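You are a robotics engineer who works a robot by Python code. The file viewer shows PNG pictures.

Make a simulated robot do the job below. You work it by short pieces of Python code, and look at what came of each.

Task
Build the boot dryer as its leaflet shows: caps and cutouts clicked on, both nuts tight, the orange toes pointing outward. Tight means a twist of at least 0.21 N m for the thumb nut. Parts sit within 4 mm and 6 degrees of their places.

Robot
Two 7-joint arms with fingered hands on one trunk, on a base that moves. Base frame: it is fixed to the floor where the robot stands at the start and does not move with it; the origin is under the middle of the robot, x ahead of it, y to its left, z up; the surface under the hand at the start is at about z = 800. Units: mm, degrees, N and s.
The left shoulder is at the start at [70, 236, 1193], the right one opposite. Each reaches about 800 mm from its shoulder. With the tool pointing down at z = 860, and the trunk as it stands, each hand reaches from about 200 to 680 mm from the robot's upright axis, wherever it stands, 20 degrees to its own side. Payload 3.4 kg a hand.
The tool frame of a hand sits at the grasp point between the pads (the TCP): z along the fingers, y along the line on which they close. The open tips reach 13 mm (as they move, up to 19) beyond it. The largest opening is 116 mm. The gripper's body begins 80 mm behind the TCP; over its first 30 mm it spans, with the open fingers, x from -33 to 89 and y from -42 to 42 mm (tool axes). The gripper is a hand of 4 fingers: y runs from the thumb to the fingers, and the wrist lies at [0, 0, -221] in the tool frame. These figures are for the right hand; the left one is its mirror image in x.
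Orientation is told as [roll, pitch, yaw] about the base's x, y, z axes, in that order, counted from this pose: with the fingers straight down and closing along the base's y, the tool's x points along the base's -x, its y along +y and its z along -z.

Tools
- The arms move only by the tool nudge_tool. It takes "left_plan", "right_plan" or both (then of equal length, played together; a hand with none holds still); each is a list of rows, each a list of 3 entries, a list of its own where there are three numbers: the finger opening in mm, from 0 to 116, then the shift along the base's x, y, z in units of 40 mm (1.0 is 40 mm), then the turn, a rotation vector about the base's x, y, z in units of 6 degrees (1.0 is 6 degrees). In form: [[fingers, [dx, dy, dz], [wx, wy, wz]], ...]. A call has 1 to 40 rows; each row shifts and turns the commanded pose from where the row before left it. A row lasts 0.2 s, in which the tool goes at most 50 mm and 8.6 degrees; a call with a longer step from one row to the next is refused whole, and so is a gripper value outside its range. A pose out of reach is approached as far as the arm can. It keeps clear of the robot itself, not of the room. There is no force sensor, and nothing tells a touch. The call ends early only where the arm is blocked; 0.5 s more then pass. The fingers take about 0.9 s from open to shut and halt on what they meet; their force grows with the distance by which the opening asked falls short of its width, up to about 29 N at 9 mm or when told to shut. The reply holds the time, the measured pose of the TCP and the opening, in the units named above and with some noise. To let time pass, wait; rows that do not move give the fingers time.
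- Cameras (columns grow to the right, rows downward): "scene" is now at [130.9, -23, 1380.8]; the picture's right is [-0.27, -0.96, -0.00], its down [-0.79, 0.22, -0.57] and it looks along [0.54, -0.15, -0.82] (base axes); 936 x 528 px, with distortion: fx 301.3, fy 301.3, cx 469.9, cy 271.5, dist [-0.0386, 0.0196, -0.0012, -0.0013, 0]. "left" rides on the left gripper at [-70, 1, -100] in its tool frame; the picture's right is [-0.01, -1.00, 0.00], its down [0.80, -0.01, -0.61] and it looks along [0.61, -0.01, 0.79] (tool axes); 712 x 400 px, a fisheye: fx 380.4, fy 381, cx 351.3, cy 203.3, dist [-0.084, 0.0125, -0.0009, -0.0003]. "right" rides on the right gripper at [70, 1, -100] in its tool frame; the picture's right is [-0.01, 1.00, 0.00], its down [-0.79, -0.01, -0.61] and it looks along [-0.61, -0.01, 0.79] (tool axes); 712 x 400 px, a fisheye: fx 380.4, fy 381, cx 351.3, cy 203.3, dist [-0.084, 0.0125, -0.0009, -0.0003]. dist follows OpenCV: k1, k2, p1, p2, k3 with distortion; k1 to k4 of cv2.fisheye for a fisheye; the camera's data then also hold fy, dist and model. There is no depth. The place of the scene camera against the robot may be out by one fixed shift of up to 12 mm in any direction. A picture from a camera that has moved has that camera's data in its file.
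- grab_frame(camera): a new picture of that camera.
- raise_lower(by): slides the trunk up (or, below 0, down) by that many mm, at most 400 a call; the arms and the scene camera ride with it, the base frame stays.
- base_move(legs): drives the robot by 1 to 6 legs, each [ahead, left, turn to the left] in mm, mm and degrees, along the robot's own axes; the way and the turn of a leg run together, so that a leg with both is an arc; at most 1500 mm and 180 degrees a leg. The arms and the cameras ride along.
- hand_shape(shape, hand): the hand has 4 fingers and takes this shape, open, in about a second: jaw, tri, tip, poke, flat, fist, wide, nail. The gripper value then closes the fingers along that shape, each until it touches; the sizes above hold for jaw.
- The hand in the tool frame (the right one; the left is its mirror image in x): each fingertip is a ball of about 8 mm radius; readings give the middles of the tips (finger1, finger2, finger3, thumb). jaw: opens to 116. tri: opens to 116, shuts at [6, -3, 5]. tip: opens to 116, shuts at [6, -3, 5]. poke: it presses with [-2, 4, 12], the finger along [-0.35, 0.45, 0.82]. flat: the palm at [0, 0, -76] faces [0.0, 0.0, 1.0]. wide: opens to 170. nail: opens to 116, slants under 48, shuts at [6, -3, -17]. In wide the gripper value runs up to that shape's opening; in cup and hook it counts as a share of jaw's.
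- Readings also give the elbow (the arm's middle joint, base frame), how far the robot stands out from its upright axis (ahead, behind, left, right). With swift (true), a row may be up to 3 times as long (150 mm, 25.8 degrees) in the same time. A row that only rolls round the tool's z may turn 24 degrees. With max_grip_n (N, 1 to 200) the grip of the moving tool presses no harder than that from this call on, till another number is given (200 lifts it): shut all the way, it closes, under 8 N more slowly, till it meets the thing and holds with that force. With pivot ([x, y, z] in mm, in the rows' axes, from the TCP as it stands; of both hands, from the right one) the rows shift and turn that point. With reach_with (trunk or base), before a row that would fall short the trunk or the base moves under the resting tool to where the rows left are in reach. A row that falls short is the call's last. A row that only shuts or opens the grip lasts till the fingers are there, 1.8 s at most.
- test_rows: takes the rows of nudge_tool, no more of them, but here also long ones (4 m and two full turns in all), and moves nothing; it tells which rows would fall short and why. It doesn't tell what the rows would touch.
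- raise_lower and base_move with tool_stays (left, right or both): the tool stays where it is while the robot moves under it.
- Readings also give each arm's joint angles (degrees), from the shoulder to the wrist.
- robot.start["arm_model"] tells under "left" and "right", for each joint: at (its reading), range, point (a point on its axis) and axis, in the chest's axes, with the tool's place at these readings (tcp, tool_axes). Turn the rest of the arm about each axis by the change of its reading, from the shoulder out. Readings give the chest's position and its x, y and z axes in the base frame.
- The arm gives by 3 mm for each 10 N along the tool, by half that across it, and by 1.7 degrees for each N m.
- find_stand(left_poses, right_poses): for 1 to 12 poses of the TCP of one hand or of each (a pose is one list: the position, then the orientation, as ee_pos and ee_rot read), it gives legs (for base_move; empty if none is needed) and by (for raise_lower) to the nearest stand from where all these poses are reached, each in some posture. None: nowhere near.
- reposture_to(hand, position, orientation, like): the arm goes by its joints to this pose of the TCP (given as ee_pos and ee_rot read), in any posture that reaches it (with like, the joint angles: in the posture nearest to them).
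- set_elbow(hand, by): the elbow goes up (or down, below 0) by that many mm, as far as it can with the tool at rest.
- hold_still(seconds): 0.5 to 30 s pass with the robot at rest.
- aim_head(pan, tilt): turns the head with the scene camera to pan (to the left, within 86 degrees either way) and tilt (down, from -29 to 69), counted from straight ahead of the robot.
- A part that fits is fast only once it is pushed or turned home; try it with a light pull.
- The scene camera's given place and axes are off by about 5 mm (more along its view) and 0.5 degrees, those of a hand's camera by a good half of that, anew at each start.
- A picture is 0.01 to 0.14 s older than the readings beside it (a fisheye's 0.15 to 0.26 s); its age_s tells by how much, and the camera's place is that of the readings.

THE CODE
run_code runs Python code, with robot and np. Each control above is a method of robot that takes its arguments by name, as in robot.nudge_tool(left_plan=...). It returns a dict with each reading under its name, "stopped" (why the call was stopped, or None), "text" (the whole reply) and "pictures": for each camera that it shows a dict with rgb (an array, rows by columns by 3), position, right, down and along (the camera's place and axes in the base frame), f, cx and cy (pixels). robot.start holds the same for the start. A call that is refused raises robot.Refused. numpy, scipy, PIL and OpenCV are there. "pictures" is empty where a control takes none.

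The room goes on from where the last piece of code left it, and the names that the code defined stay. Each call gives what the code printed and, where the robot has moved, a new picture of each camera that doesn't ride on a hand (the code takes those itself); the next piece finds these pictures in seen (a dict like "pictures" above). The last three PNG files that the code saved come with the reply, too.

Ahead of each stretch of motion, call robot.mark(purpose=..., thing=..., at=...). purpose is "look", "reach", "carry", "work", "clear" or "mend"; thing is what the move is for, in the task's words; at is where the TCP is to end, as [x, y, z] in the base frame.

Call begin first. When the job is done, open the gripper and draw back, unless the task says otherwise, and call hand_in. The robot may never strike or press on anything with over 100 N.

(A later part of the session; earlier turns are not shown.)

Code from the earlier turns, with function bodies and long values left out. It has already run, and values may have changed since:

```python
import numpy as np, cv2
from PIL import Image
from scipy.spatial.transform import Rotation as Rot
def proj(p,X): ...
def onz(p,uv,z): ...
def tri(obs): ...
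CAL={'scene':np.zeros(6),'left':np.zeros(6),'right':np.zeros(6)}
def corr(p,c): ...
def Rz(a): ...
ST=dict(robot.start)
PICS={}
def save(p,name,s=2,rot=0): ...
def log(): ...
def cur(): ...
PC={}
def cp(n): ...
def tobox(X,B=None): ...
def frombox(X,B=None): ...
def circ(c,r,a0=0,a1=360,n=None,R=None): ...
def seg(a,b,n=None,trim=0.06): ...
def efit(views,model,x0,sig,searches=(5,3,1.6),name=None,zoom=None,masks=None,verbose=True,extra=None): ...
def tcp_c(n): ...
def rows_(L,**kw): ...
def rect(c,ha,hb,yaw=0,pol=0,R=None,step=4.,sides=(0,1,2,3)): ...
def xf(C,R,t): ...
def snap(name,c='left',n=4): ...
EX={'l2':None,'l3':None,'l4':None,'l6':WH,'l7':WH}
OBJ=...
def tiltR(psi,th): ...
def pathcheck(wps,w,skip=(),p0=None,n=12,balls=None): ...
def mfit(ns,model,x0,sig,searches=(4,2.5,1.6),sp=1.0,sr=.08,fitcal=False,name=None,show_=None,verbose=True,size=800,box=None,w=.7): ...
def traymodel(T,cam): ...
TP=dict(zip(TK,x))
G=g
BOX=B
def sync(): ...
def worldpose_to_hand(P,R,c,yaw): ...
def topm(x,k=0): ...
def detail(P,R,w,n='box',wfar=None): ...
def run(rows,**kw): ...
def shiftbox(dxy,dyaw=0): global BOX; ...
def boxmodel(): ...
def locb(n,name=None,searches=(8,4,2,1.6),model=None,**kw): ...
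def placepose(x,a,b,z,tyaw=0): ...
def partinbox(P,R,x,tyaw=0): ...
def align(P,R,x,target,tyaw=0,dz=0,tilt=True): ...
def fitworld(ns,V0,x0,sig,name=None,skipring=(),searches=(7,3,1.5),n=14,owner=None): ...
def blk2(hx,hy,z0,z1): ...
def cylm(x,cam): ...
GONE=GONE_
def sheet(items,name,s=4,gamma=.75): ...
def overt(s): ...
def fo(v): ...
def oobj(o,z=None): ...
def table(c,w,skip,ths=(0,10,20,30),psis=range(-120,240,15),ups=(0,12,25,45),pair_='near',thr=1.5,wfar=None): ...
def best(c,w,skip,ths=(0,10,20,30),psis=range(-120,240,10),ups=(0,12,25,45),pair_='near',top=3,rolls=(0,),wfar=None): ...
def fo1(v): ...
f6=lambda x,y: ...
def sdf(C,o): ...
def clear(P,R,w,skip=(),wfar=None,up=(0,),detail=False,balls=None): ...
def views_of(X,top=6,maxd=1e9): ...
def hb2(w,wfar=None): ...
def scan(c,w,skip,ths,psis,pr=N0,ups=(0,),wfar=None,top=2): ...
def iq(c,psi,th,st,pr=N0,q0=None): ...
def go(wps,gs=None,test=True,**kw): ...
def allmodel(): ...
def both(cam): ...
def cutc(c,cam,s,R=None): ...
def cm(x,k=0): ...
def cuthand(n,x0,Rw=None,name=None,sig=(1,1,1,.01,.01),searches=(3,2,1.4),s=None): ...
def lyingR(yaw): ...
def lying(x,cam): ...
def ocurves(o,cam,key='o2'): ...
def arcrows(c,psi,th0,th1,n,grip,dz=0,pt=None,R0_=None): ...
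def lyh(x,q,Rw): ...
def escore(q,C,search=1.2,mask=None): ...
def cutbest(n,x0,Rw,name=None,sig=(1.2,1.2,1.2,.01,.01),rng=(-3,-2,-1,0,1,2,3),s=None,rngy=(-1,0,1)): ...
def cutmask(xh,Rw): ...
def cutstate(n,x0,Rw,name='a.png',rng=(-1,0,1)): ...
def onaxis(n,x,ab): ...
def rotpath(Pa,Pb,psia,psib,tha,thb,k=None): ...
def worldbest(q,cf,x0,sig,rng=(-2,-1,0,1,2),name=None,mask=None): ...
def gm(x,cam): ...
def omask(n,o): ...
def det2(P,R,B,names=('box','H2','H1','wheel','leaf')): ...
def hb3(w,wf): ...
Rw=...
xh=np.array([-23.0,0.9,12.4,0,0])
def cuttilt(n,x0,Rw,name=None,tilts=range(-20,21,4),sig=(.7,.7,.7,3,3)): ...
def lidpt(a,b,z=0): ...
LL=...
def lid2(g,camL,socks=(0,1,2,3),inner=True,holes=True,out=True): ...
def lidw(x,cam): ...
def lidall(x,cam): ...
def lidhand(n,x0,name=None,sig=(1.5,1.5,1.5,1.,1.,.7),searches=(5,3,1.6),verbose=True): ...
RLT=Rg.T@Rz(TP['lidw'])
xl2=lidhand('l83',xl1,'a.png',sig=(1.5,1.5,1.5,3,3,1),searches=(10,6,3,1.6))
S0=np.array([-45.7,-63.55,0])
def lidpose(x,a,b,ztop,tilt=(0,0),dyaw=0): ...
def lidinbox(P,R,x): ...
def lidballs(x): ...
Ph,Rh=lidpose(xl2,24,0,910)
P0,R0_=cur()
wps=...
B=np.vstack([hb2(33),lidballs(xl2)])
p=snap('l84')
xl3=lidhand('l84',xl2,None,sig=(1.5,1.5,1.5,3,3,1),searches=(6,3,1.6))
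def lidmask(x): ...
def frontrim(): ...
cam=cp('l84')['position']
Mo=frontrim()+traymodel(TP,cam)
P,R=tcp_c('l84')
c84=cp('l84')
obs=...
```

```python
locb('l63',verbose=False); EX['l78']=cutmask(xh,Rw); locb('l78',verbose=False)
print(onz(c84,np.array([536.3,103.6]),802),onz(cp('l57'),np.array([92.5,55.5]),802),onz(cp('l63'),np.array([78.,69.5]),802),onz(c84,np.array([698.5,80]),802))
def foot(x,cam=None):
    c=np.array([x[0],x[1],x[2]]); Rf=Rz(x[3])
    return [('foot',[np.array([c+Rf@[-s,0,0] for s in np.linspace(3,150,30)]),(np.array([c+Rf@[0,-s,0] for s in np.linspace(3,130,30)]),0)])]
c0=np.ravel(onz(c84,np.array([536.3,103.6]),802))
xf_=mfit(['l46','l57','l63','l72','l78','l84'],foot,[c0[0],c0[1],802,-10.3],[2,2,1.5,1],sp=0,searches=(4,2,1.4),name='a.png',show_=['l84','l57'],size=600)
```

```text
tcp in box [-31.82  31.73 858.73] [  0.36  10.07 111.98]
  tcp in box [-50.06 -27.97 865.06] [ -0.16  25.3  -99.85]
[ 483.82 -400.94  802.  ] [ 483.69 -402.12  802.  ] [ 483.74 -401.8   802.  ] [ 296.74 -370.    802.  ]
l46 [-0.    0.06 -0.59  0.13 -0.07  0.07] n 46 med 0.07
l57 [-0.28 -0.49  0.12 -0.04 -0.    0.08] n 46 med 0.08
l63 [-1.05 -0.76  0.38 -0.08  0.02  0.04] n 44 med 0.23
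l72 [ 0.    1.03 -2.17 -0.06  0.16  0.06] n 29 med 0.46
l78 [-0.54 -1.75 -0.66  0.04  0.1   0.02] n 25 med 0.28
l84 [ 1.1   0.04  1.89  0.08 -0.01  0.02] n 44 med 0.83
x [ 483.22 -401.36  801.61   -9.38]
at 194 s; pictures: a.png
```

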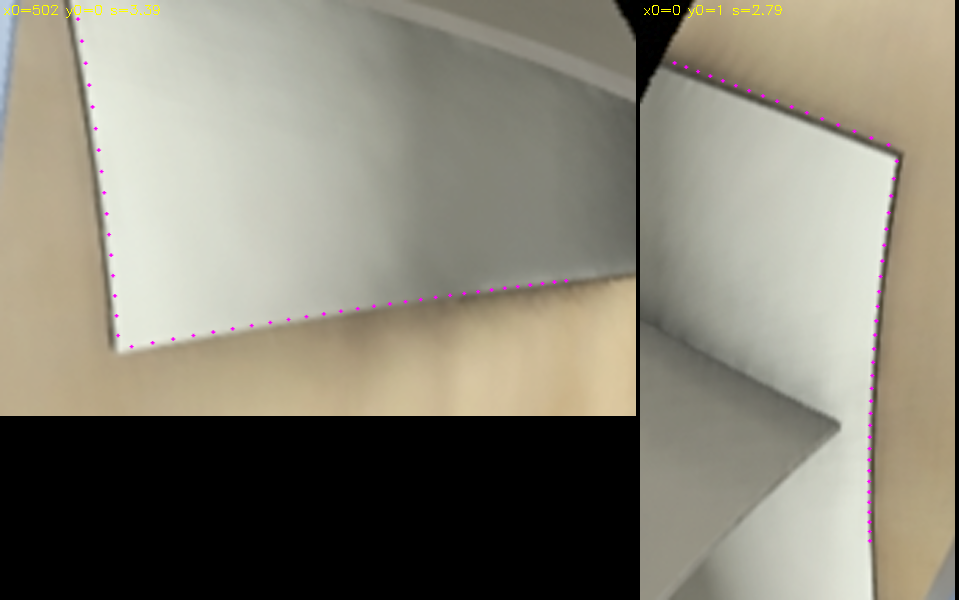

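```python
def scenebox(n,name=None,lidon=False):
    A,B_,w,z=G['A'],G['B'],G['wall'],G['ztop']
    C=[seg([-A,-95,z],[-A,B_,z],n=50,trim=.02),seg([-A,B_,802],[-A,B_,z],n=14,trim=.1),seg([-A,-95,800.5],[-A,B_,800.5],n=50,trim=.02)]
    if not lidon:
        C+=[seg([-A+w,-95,z],[-A+w,B_-w,z],n=50,trim=.02),seg([-A,B_,z],[-A+60,B_,z],n=8,trim=.1),seg([-A+w,B_-w,z],[-A+60,B_-w,z],n=8,trim=.1)]
        for sg in (1,-1):
            for db in (-7,7): C.append(seg([-49.5,sg*81.9+db,863],[-15,sg*81.9+db,863],n=6,trim=.1))
    C=xf(C,Rz(BOX[3]),BOX[:3]); p=PICS[n]; q0=corr(p,CAL['scene'])
    def m(x,k): return [(c[0] if isinstance(c,tuple) else c)+x for c in C]
    return efit(q0,m,[0,0,0],[2,2,2],searches=(3,2,1.3),name=name),q0
sh,q0=scenebox('s84','a.png'); print('camera',tobox(q0['position']))
def scenelid(n,q0,sh,a,z,rot,b0=0,name=None,sig=(.3,3,.3)):
    Rl=Rz(BOX[3])@Rot.from_rotvec(rot,degrees=True).as_matrix(); camL=Rl.T@(q0['position']-frombox([a,b0,z])); C=lid2(LL,camL,socks=(0,2),inner=False,holes=False,out=False)
    C+=[seg([-LL['A'],-95,0],[-LL['A'],LL['B'],0],n=40),seg([-LL['A'],LL['B'],0],[-LL['A']+30,LL['B'],0],n=5),seg([LL['A'],-LL['B'],0],[LL['A']-40,-LL['B'],0],n=7),seg([LL['A'],-LL['B'],0],[LL['A'],-110,0],n=7),seg([LL['A'],-20,0],[LL['A'],40,0],n=10)]
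    return efit(q0,lambda x,k:xf(C,Rl,frombox(x)+sh),[a,b0,z],sig,searches=(2.5,1.6,1.3),name=name)
scenelid('s84',q0,sh,25,906.7,[-.53,.43,-.05],name='b.png')
```

```text
fit [ 5.6  -0.94 -4.88] n 202 med|r| 0.21 inl 0.83
camera [-631.29   -4.42 1394.62]
fit [ 24.49  -3.09 906.6 ] n 196 med|r| 0.39 inl 0.72
at 194 s; pictures: a.png, b.png
```

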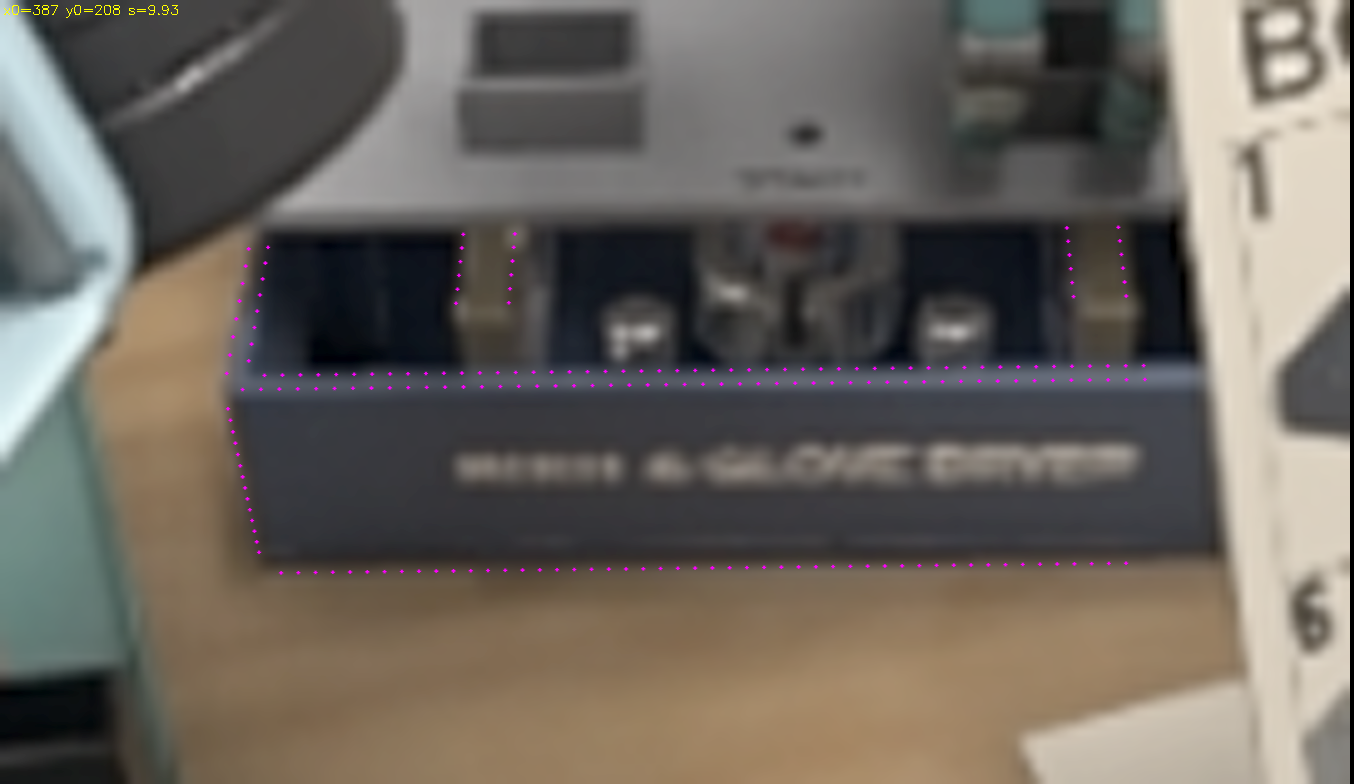

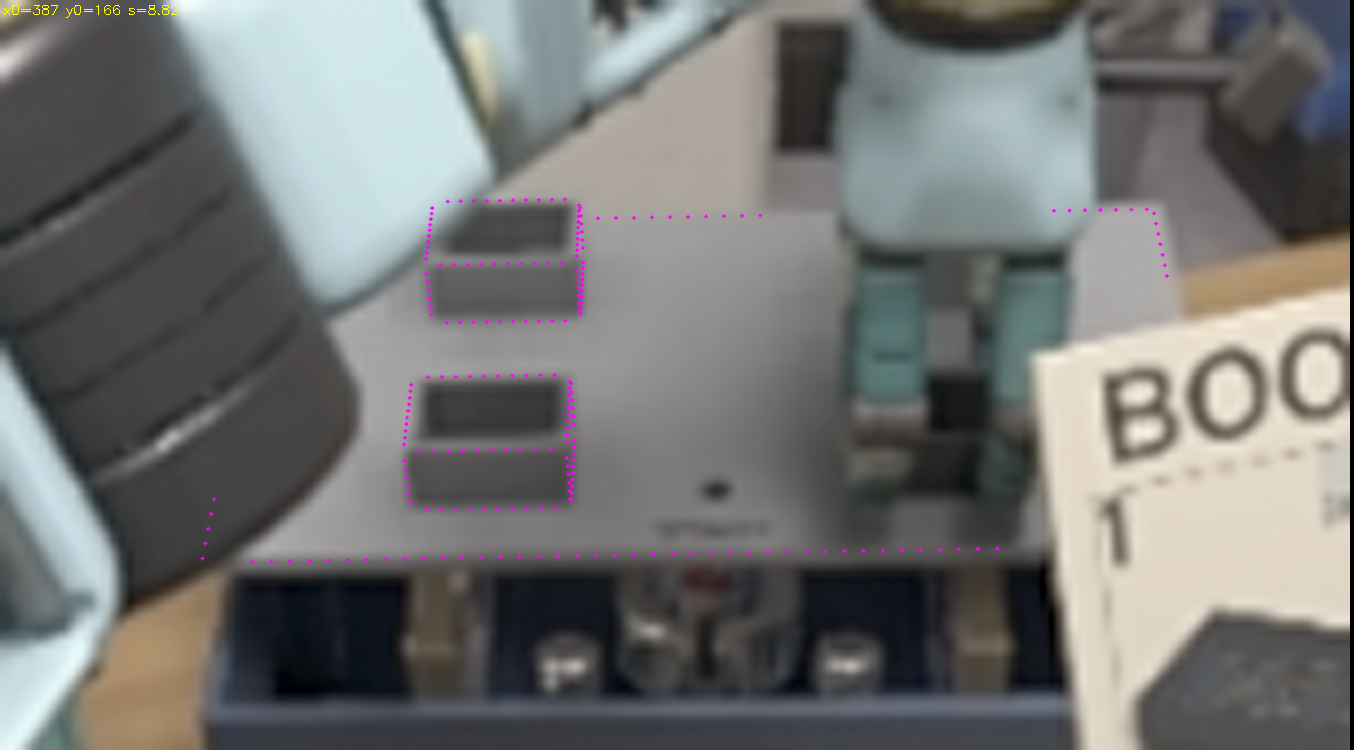

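```python
def polfor(q,X,inside):
    U=proj(q,X[len(X)//2-1:len(X)//2+1]); T=U[1]-U[0]; N=np.array([-T[1],T[0]]); return int(np.sign((proj(q,X[len(X)//2]+inside)[0]-U[1])@N))
CUR=[None]
def foot2(x,cam):
    c=np.array([x[0],x[1],x[2]]); Rf=Rz(x[3]); A=np.array([c+Rf@[-s,0,0] for s in np.linspace(3,110,30)]); Bk=np.array([c+Rf@[0,-s,0] for s in np.linspace(3,130,30)])
    # the bright top face lies on the inner side; seen from above the sense is the same for every camera
    return [('foot',[(A,PA),(Bk,PB)])]
q=cp('l84'); c=xf_[:3]; Rf=Rz(xf_[3])
PA=polfor(q,np.array([c+Rf@[-s,0,0] for s in np.linspace(3,110,30)]),Rf@[0,-3,0]); PB=polfor(q,np.array([c+Rf@[0,-s,0] for s in np.linspace(3,60,30)]),Rf@[-3,0,0]); print(PA,PB)
for n in ('l73','l74','l76'): print(n,PC[n])
xf2=mfit(['l46','l57','l63','l72','l73','l78'],foot2,[483.3,-402.3,802,-9.4],[2,2,1.5,1],sp=0,searches=(4,2,1.4),name='a.png',show_=['l72','l57'],size=600)
FOOT=foot2(xf2,None)
Mo=frontrim()+FOOT+traymodel(TP,cp('l84')['position'])
mfit(['l84'],lambda x,c:Mo,[],[],searches=(4,2.5,1.6),sp=1.5,name='b.png',box=(380,0,712,400),size=1000); P,R=tcp_c('l84'); print(P,lidinbox(P,R,xl3))
```

```text
-1 1
l73 [-0.47 -1.64  0.36  0.02  0.13  0.08]
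l74 [ 0.09 -0.58 -1.85  0.01  0.12  0.1 ]
l76 [-0.73 -0.27 -1.28 -0.04  0.12  0.06]
l46 [-0.    0.06 -0.59  0.13 -0.07  0.07] n 53 med 0.09
l57 [-0.28 -0.49  0.12 -0.04 -0.    0.08] n 53 med 0.14
l63 [-1.05 -0.76  0.38 -0.08  0.02  0.04] n 48 med 0.16
l72 [ 0.    1.03 -2.17 -0.06  0.16  0.06] n 28 med 0.14
l73 [-0.47 -1.64  0.36  0.02  0.13  0.08] n 27 med 0.26
l78 [-0.54 -1.75 -0.66  0.04  0.1   0.02] n 24 med 0.35
x [ 483.62 -402.67  802.83   -9.32]
l84 [ 0.77 -0.85  0.33  0.09  0.01  0.04] n 126 med 0.19
[ 588.34 -468.66  920.98] {'c': array([ 25.28,  -2.88, 907.36]), 'hR': array([  25.16, -128.13,  908.52]), 'hL': array([ 25.39, 122.38, 906.21]), 'rot': array([-0.53,  0.46, -0.06])}
at 194 s; pictures: a.png, b.png
```

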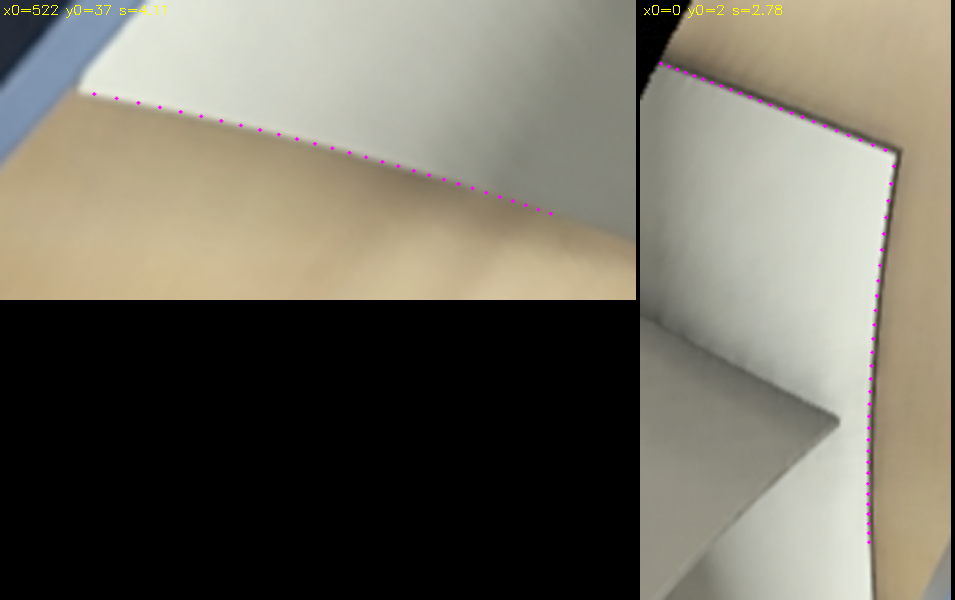

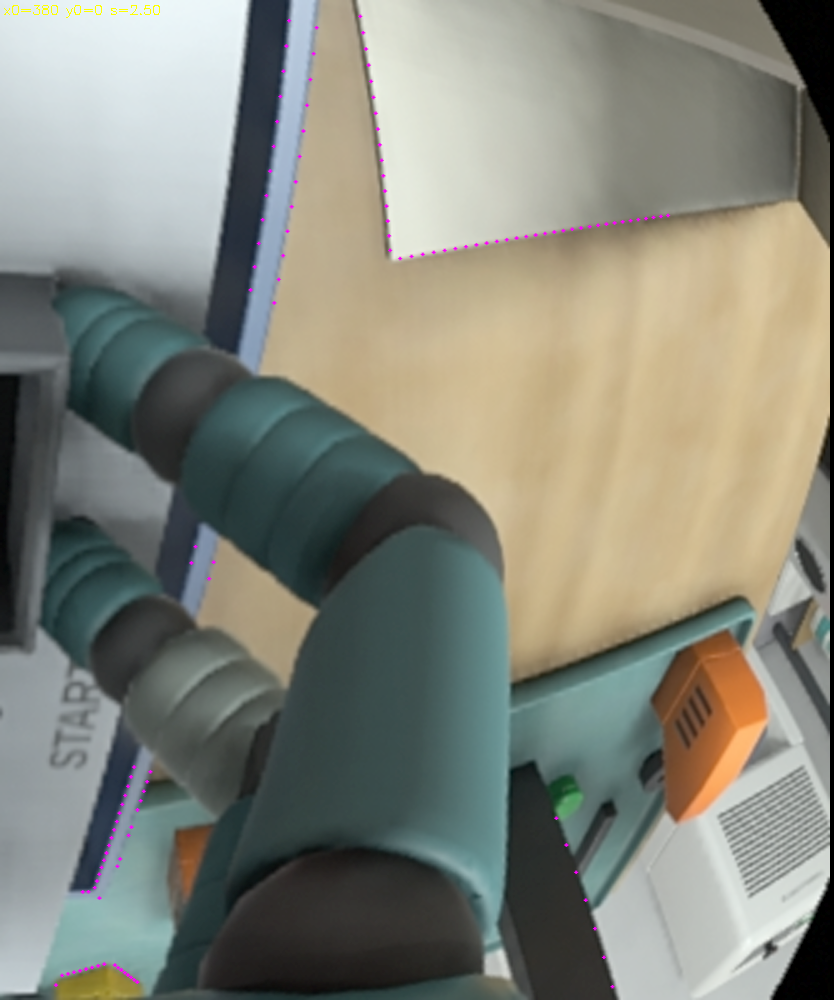

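```python
Pt,Rt=lidpose(xl3,0,0,896.0,tilt=(.08,-.06)); print(Pt-P)
r=go([(P+(Pt-P)*[.9,.9,.7],Rt),(Pt,Rt)],vmax=10,blend=8,start=(P,R))
def lidstate(n,x0,name='a.png',scene=True):
    p=snap(n); x=lidhand(n,x0,None,sig=(1.5,1.5,1.5,2,2,1),searches=(4,2.5,1.5)); EX[n]=lidmask(x)
    Mo=FOOT+traymodel(TP,cp(n)['position']); mfit([n],lambda x,c:Mo,[],[],searches=(5,2.5,1.6),sp=1.2); P,R=tcp_c(n); L=lidinbox(P,R,x); print(P,L)
    if scene:
        snap('s'+n[1:],'scene',n=6); sh,q0=scenebox('s'+n[1:],None,lidon=True); scenelid('s'+n[1:],q0,sh,L['c'][0],L['c'][2],L['rot'],b0=L['c'][1],name='c.png')
    save(p,name,2); return P,R,x
P,R,xl4=lidstate('l85',xl3); sheet([('l85',(175,0,225,30)),('l85',(350,270,395,300)),('l85',(265,370,300,398))],'b.png',s=14,gamma=.6)
```

```text
[-21.31  13.96 -12.47]
t 195.3 stop None |pos [568.0, -453.5, 909.8] rot [1.1, 1.5, -117.0] w 33.1 
  q [66.0, 43.6, -56.1, 56.8, -115.4, 94.2, -130.6] elb [464.3, -165.1, 1121.3] chest [-12.5, -56.2, 1195.9]
  rows 5 cam tcp [ 566.89 -452.25  908.95] [   1.12    1.38 -117.02]
  err [-0.14  2.45  0.44] q [66.0, 43.6, -56.1, 56.8, -115.4, 94.2, -130.6] elbow [464.3, -165.1, 1121.3]
fit [-0.09  1.12 12.77 -1.52  1.2  -0.06] n 243 med|r| 0.33 inl 0.78
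l85 [-0.66 -0.62 -0.15  0.01 -0.02  0.03] n 52 med 0.11
[ 567.26 -453.1   908.68] {'c': array([ -0.53,   1.51, 895.7 ]), 'hR': array([  -0.5 , -123.75,  896.04]), 'hL': array([ -0.57, 126.76, 895.36]), 'rot': array([-0.16,  0.09,  0.02])}
fit [-15.26   3.73  18.13] n 114 med|r| 0.13 inl 0.95
fit [ -0.42   3.95 888.23] n 194 med|r| 0.49 inl 0.66
b.png [   0  700 1330 1820]
at 195 s; pictures: scene, c.png, a.png, b.png
```

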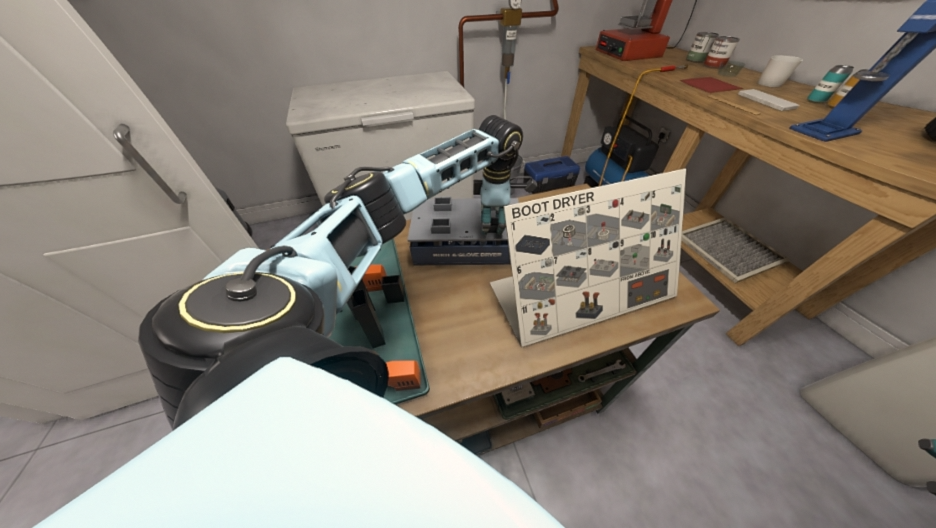

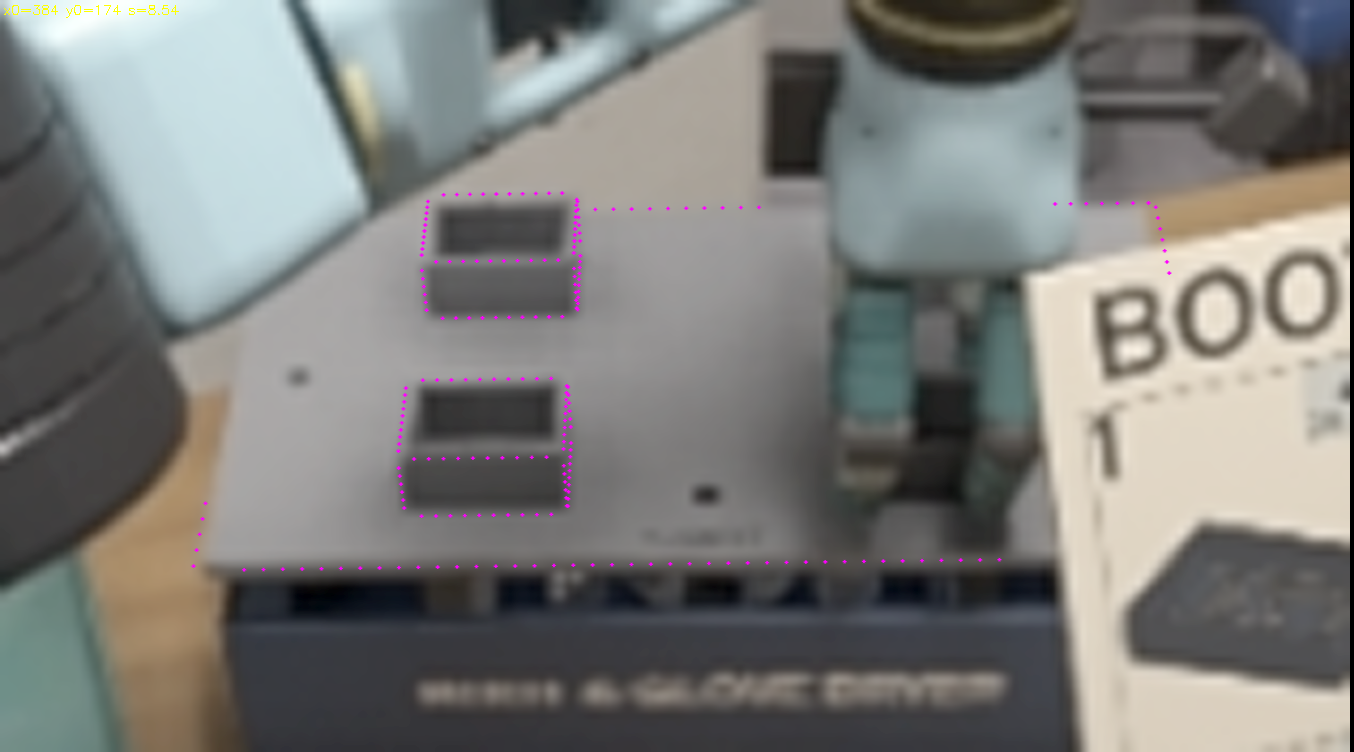

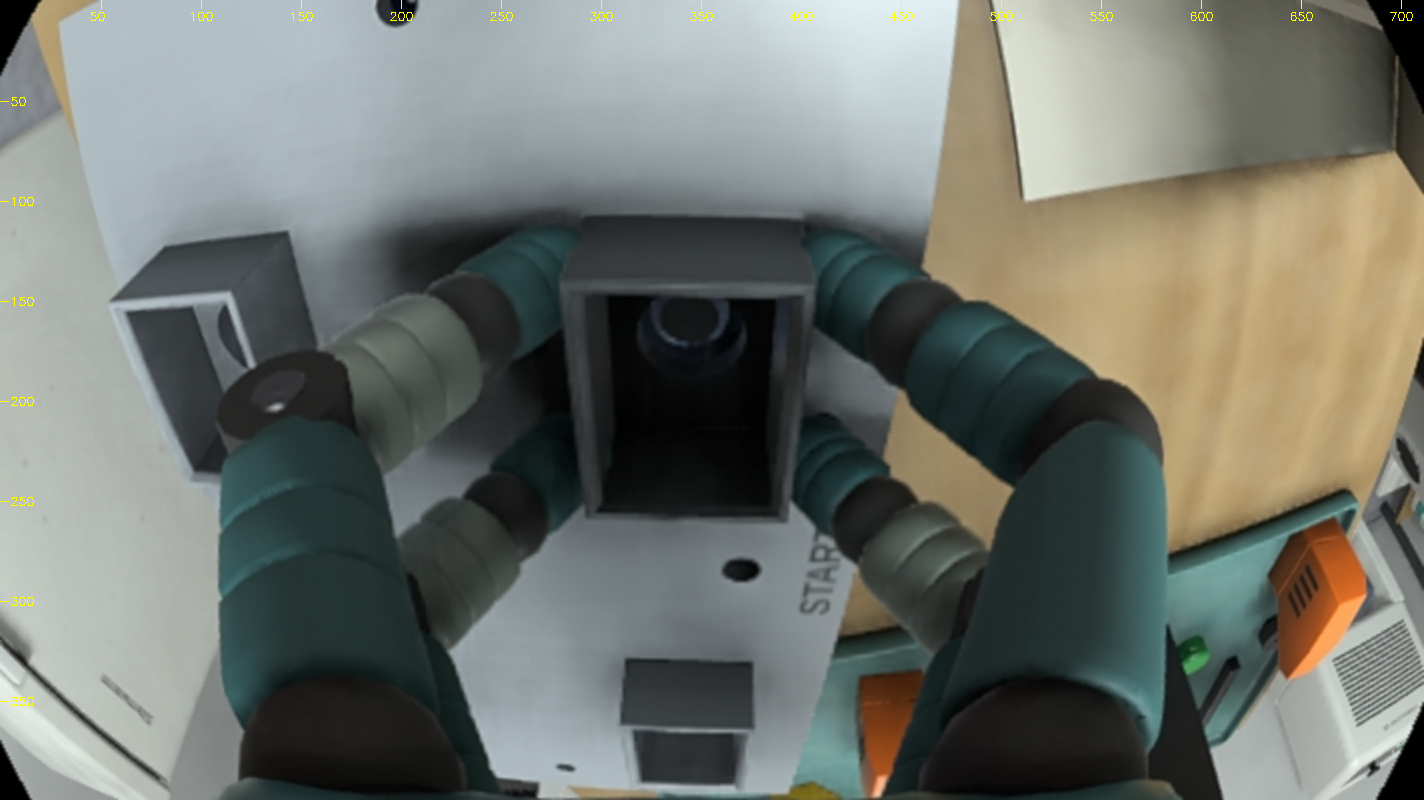

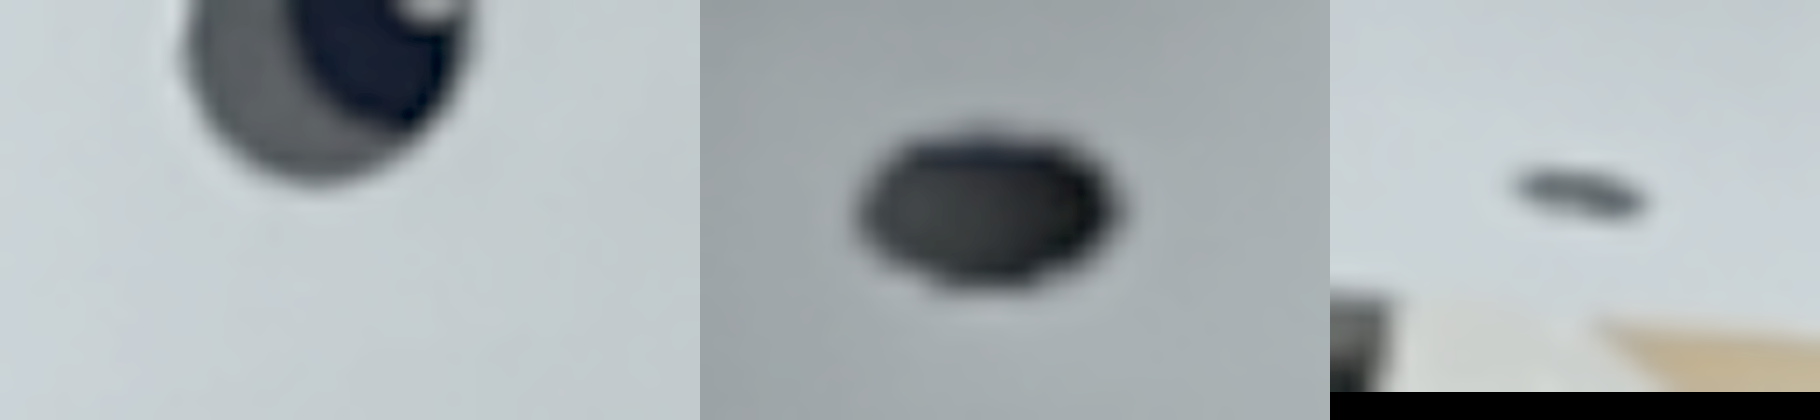

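```python
q=cp('l85'); RL=R@RLT@Rot.from_rotvec(xl4[3:6],degrees=True).as_matrix(); o=P+R@xl4[:3]-RL@S0
Cs=[circ([0,-LL['hb'],0],3.3,n=24)@RL.T+o,circ([0,-LL['hb'],-5],3.3,n=24)@RL.T+o,circ(frombox([0,-125.4,887.7]),1.7,n=20),circ(frombox([0,-125.4,886.5]),2.9,n=30)]
im=cv2.resize(np.pad(q['rgb'][0:20,180:225],((15,0),(0,0),(0,0))),None,fx=24,fy=24,interpolation=cv2.INTER_CUBIC); im=(255*(im/255.)**.6).astype(np.uint8)
for c,col in zip(Cs,[(255,0,255),(255,255,0),(255,0,0),(0,255,0)]):
    for u in proj(q,c): cv2.circle(im,(int((u[0]-180+.5)*24),int((u[1]+15+.5)*24)),3,col,-1)
Image.fromarray(im).save('a.png')
def scenebox(n,name=None,x0=(0,0,0),sig=(2,2,2),hb=True):
    A,B_,w,z=G['A'],G['B'],G['wall'],G['ztop']
    C=[seg([-A,-95,z],[-A,B_,z],n=50,trim=.02),seg([-A,B_,806],[-A,B_,z],n=24,trim=.08),seg([-A,-95,ZB],[-A,B_,ZB],n=50,trim=.02)]
    C=xf(C,Rz(BOX[3]),BOX[:3]); p=PICS[n]; q0=corr(p,CAL['scene'])
    return efit(q0,lambda x,k:[c+frombox(x)-frombox([0,0,0]) for c in C],x0,sig,searches=(2,1.3),name=name),q0
ZB=804
for n,a,z,rot in (('s84',25.2,907.4,[-.53,.46,-.06]),('s85',-.5,895.7,[-.16,.09,.02])):
    sb_,q0=scenebox(n,'b.png',x0=(2,0,-1),sig=(.5,2,1.)); scenelid(n,q0,frombox(sb_)-frombox([0,0,0]),a,z,rot,name='c.png',sig=(1,3,1))
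```

```text
fit [-0.69  0.51 -1.14] n 124 med|r| 0.11 inl 1.0
fit [ 24.54  -2.52 907.71] n 198 med|r| 0.41 inl 0.74
fit [-43.58 -11.37  45.29] n 122 med|r| 0.12 inl 0.93
fit [ -9.81   1.56 895.53] n 88 med|r| 0.35 inl 0.72
at 195 s; pictures: a.png, b.png, c.png
```

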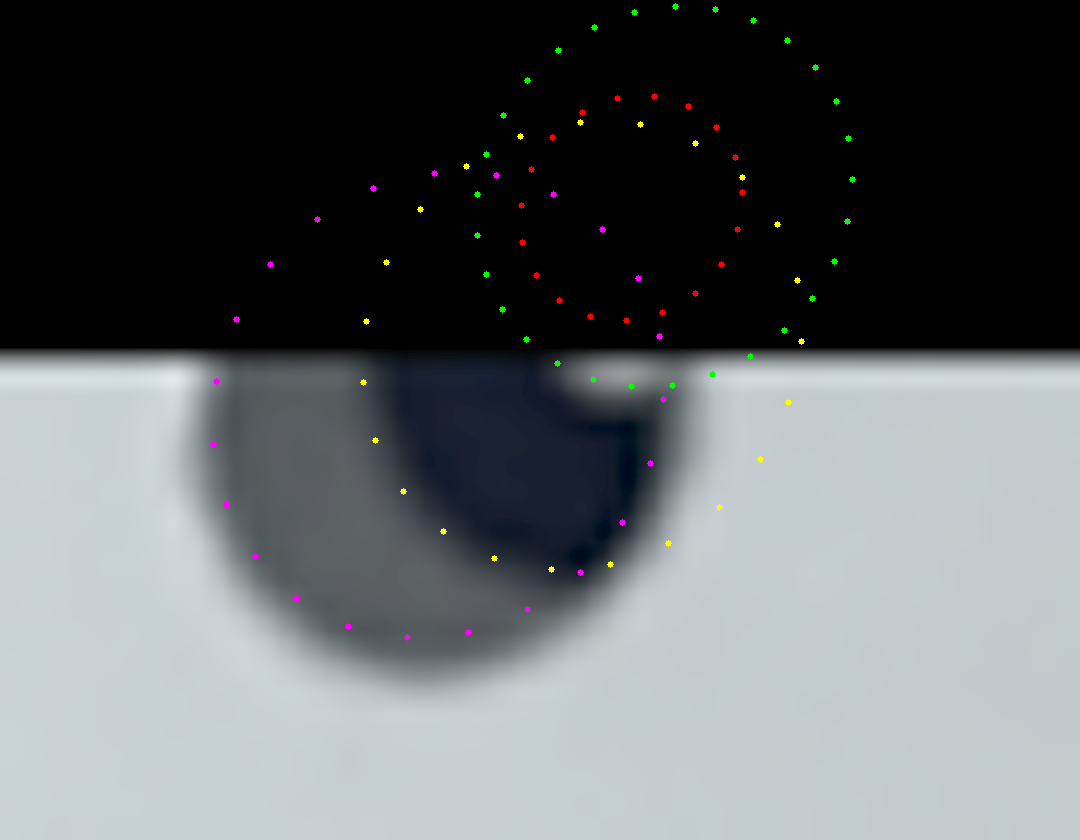

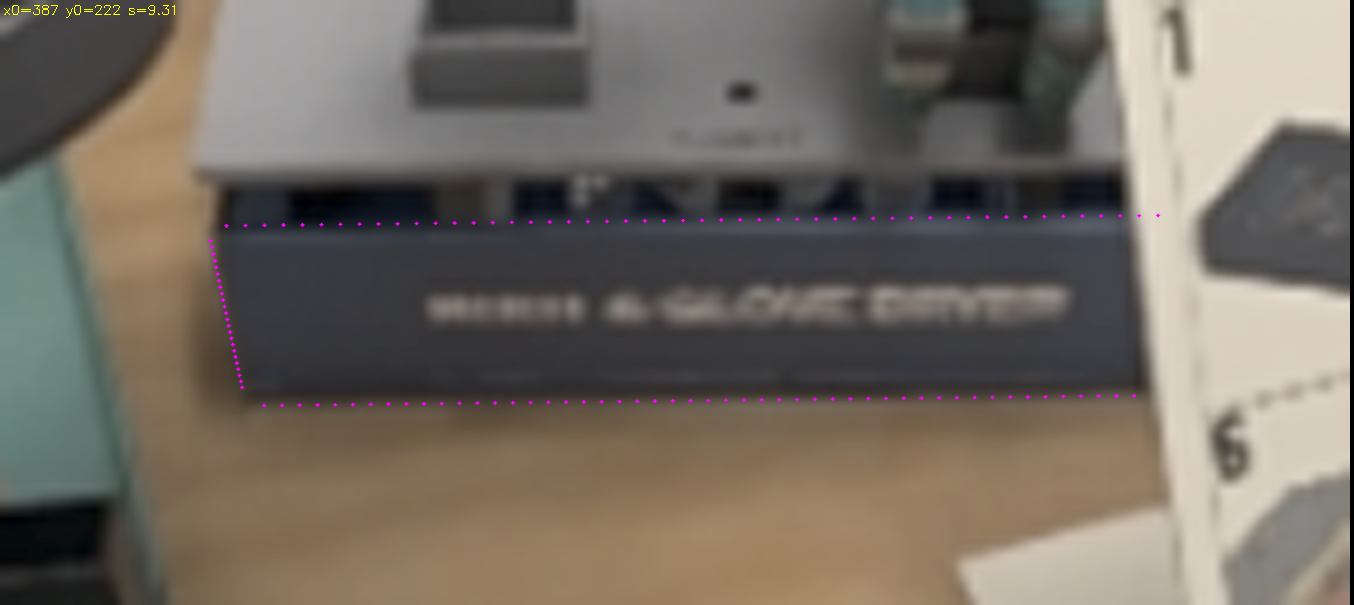

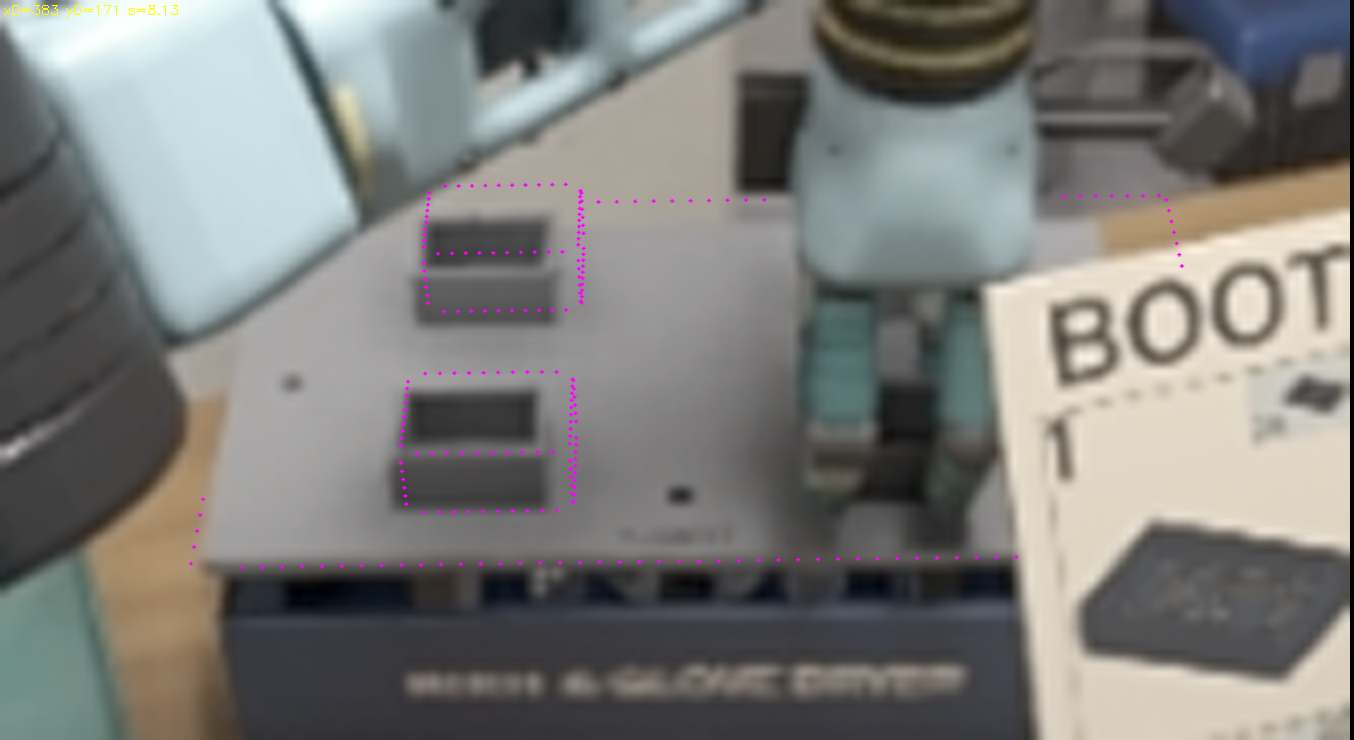

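```python
d=Rz(BOX[3])@[.65,-1.55,-1.7]; w=Rz(BOX[3])@[.16,-.09,0]
r=rows_([(0,d+np.cross(np.radians(w),P-frombox([0,0,895.7])),w,1)])
def holeview(n,P,R,x,name):
    q=cp(n); RL=R@RLT@Rot.from_rotvec(x[3:6],degrees=True).as_matrix(); o=P+R@x[:3]-RL@S0
    Cs=[circ([0,-LL['hb'],0],3.5,n=24)@RL.T+o,circ([0,-LL['hb'],-5],3.5,n=24)@RL.T+o,circ(frombox([0,-125.4,887.7]),1.7,n=20),circ(frombox([0,-125.4,886.5]),2.9,n=30)]
    im=cv2.resize(np.pad(q['rgb'][0:20,180:225],((10,0),(0,0),(0,0))),None,fx=24,fy=24,interpolation=cv2.INTER_CUBIC); im=(255*(im/255.)**.6).astype(np.uint8)
    for c,col in zip(Cs,[(255,0,255),(255,255,0),(255,0,0),(0,255,0)]):
        for u in proj(q,c): cv2.circle(im,(int((u[0]-180+.5)*24),int((u[1]+10+.5)*24)),3,col,-1)
    Image.fromarray(im).save(name)
P,R,xl5=lidstate('l86',xl4,name='b.png',scene=False); holeview('l86',P,R,xl5,'a.png')
```

```text
t 195.9 stop None |pos [568.7, -455.8, 907.9] rot [1.4, 1.7, -117.0] w 33.1 
  q [66.1, 43.2, -56.4, 56.2, -115.7, 94.0, -130.6] elb [462.4, -169.0, 1122.5] chest [-12.5, -56.3, 1195.9]
  cam tcp [ 567.67 -455.11  908.14] [   1.35    1.6  -117.04]
fit [-0.09  1.13 12.74 -1.52  1.22 -0.05] n 243 med|r| 0.33 inl 0.79
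l86 [1.07 0.15 0.98 0.05 0.01 0.04] n 52 med 0.11
[ 566.99 -454.04  907.39] {'c': array([ -0.29,   0.58, 894.79]), 'hR': array([  -0.25, -124.68,  894.72]), 'hL': array([ -0.33, 125.84, 894.86]), 'rot': array([ 0.03, -0.1 ,  0.02])}
at 196 s; pictures: scene, b.png, a.png
```

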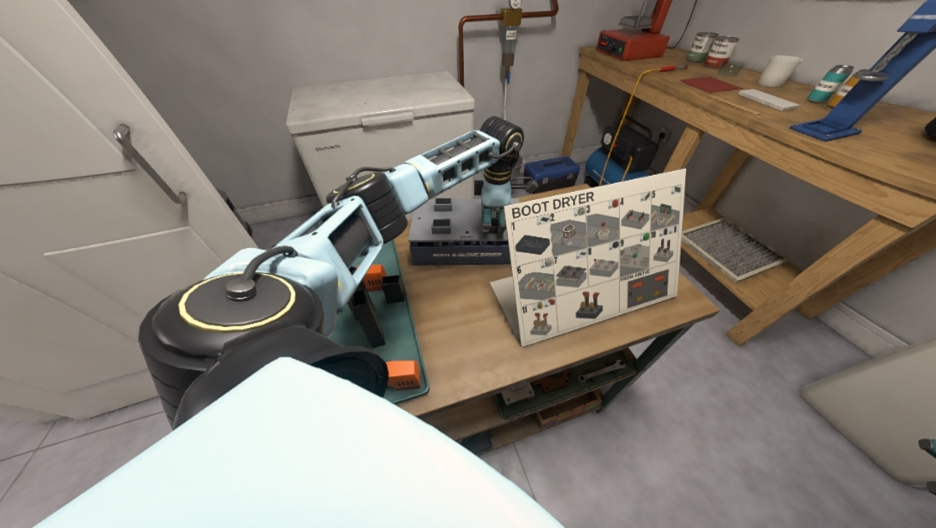

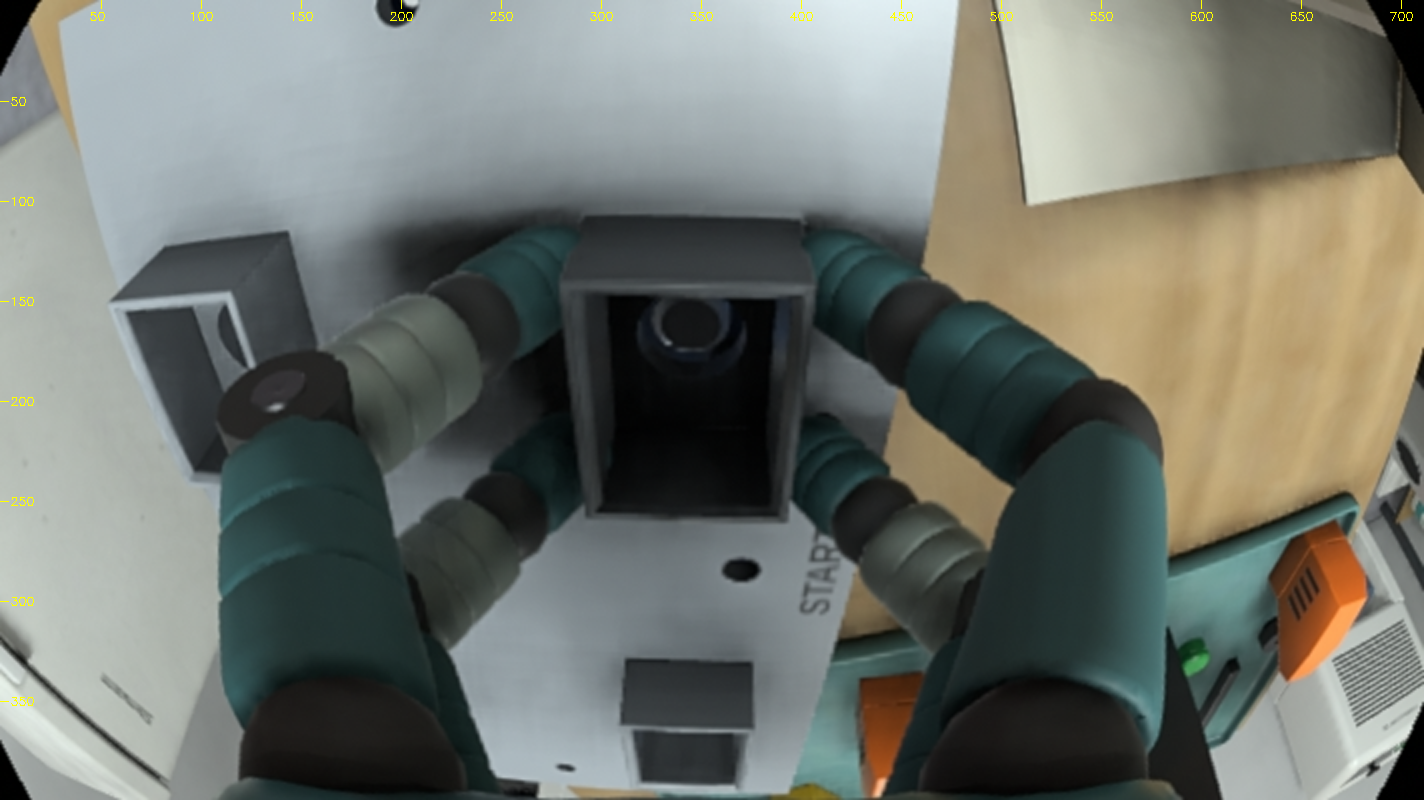

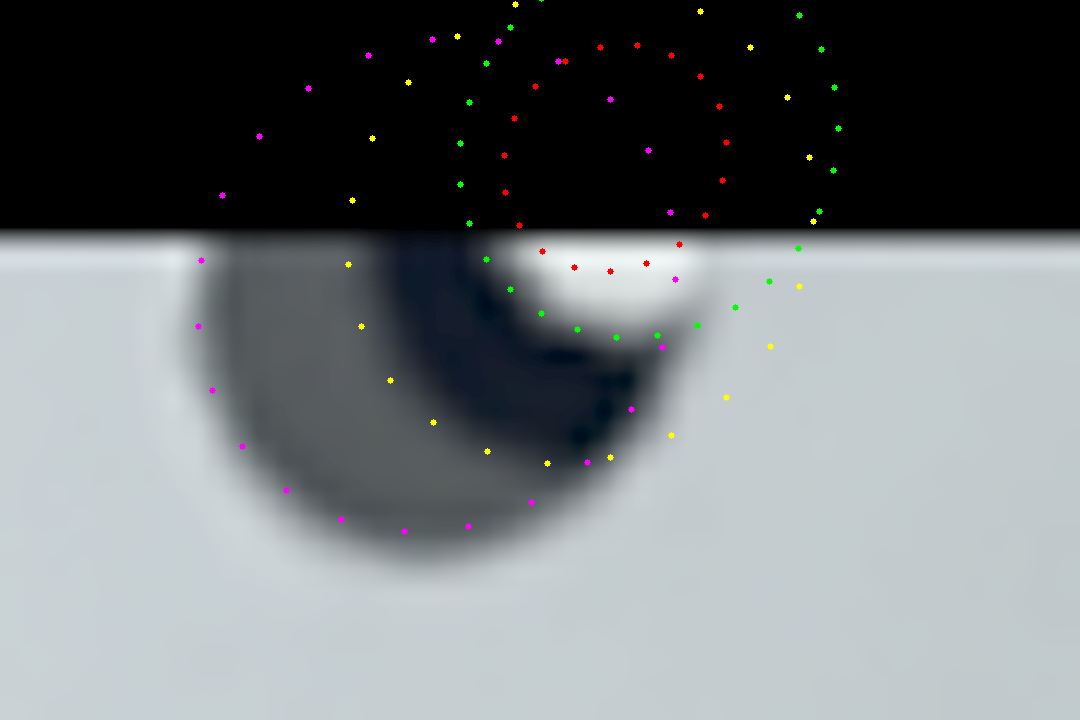

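```python
r=rows_([(0,Rz(BOX[3])@[.2,-.65,-1.5],[0,0,0],1),(0,[0,0,-5.5],[0,0,0],3)])
P,R,xl6=lidstate('l87',xl5,name='b.png',scene=False); holeview('l87',P,R,xl6,'a.png')
```

```text
t 197.3 stop None |pos [567.5, -455.6, 901.3] rot [1.4, 1.7, -117.0] w 33.1 
  q [65.7, 42.6, -56.7, 55.4, -115.9, 93.0, -130.8] elb [460.9, -169.0, 1120.3] chest [-12.6, -56.6, 1196.1]
  cam tcp [ 567.25 -454.53  900.89] [   1.32    1.64 -117.04]
fit [-0.02  1.1  12.76 -1.41  1.2  -0.04] n 238 med|r| 0.33 inl 0.78
l87 [ 0.01 -1.42 -0.56  0.04 -0.02  0.04] n 48 med 0.08
[ 566.61 -455.91  900.38] {'c': array([  0.19,  -1.18, 887.95]), 'hR': array([   0.22, -126.44,  887.53]), 'hL': array([  0.17, 124.08, 888.37]), 'rot': array([ 0.19, -0.11,  0.01])}
at 197 s; pictures: scene, b.png, a.png
```

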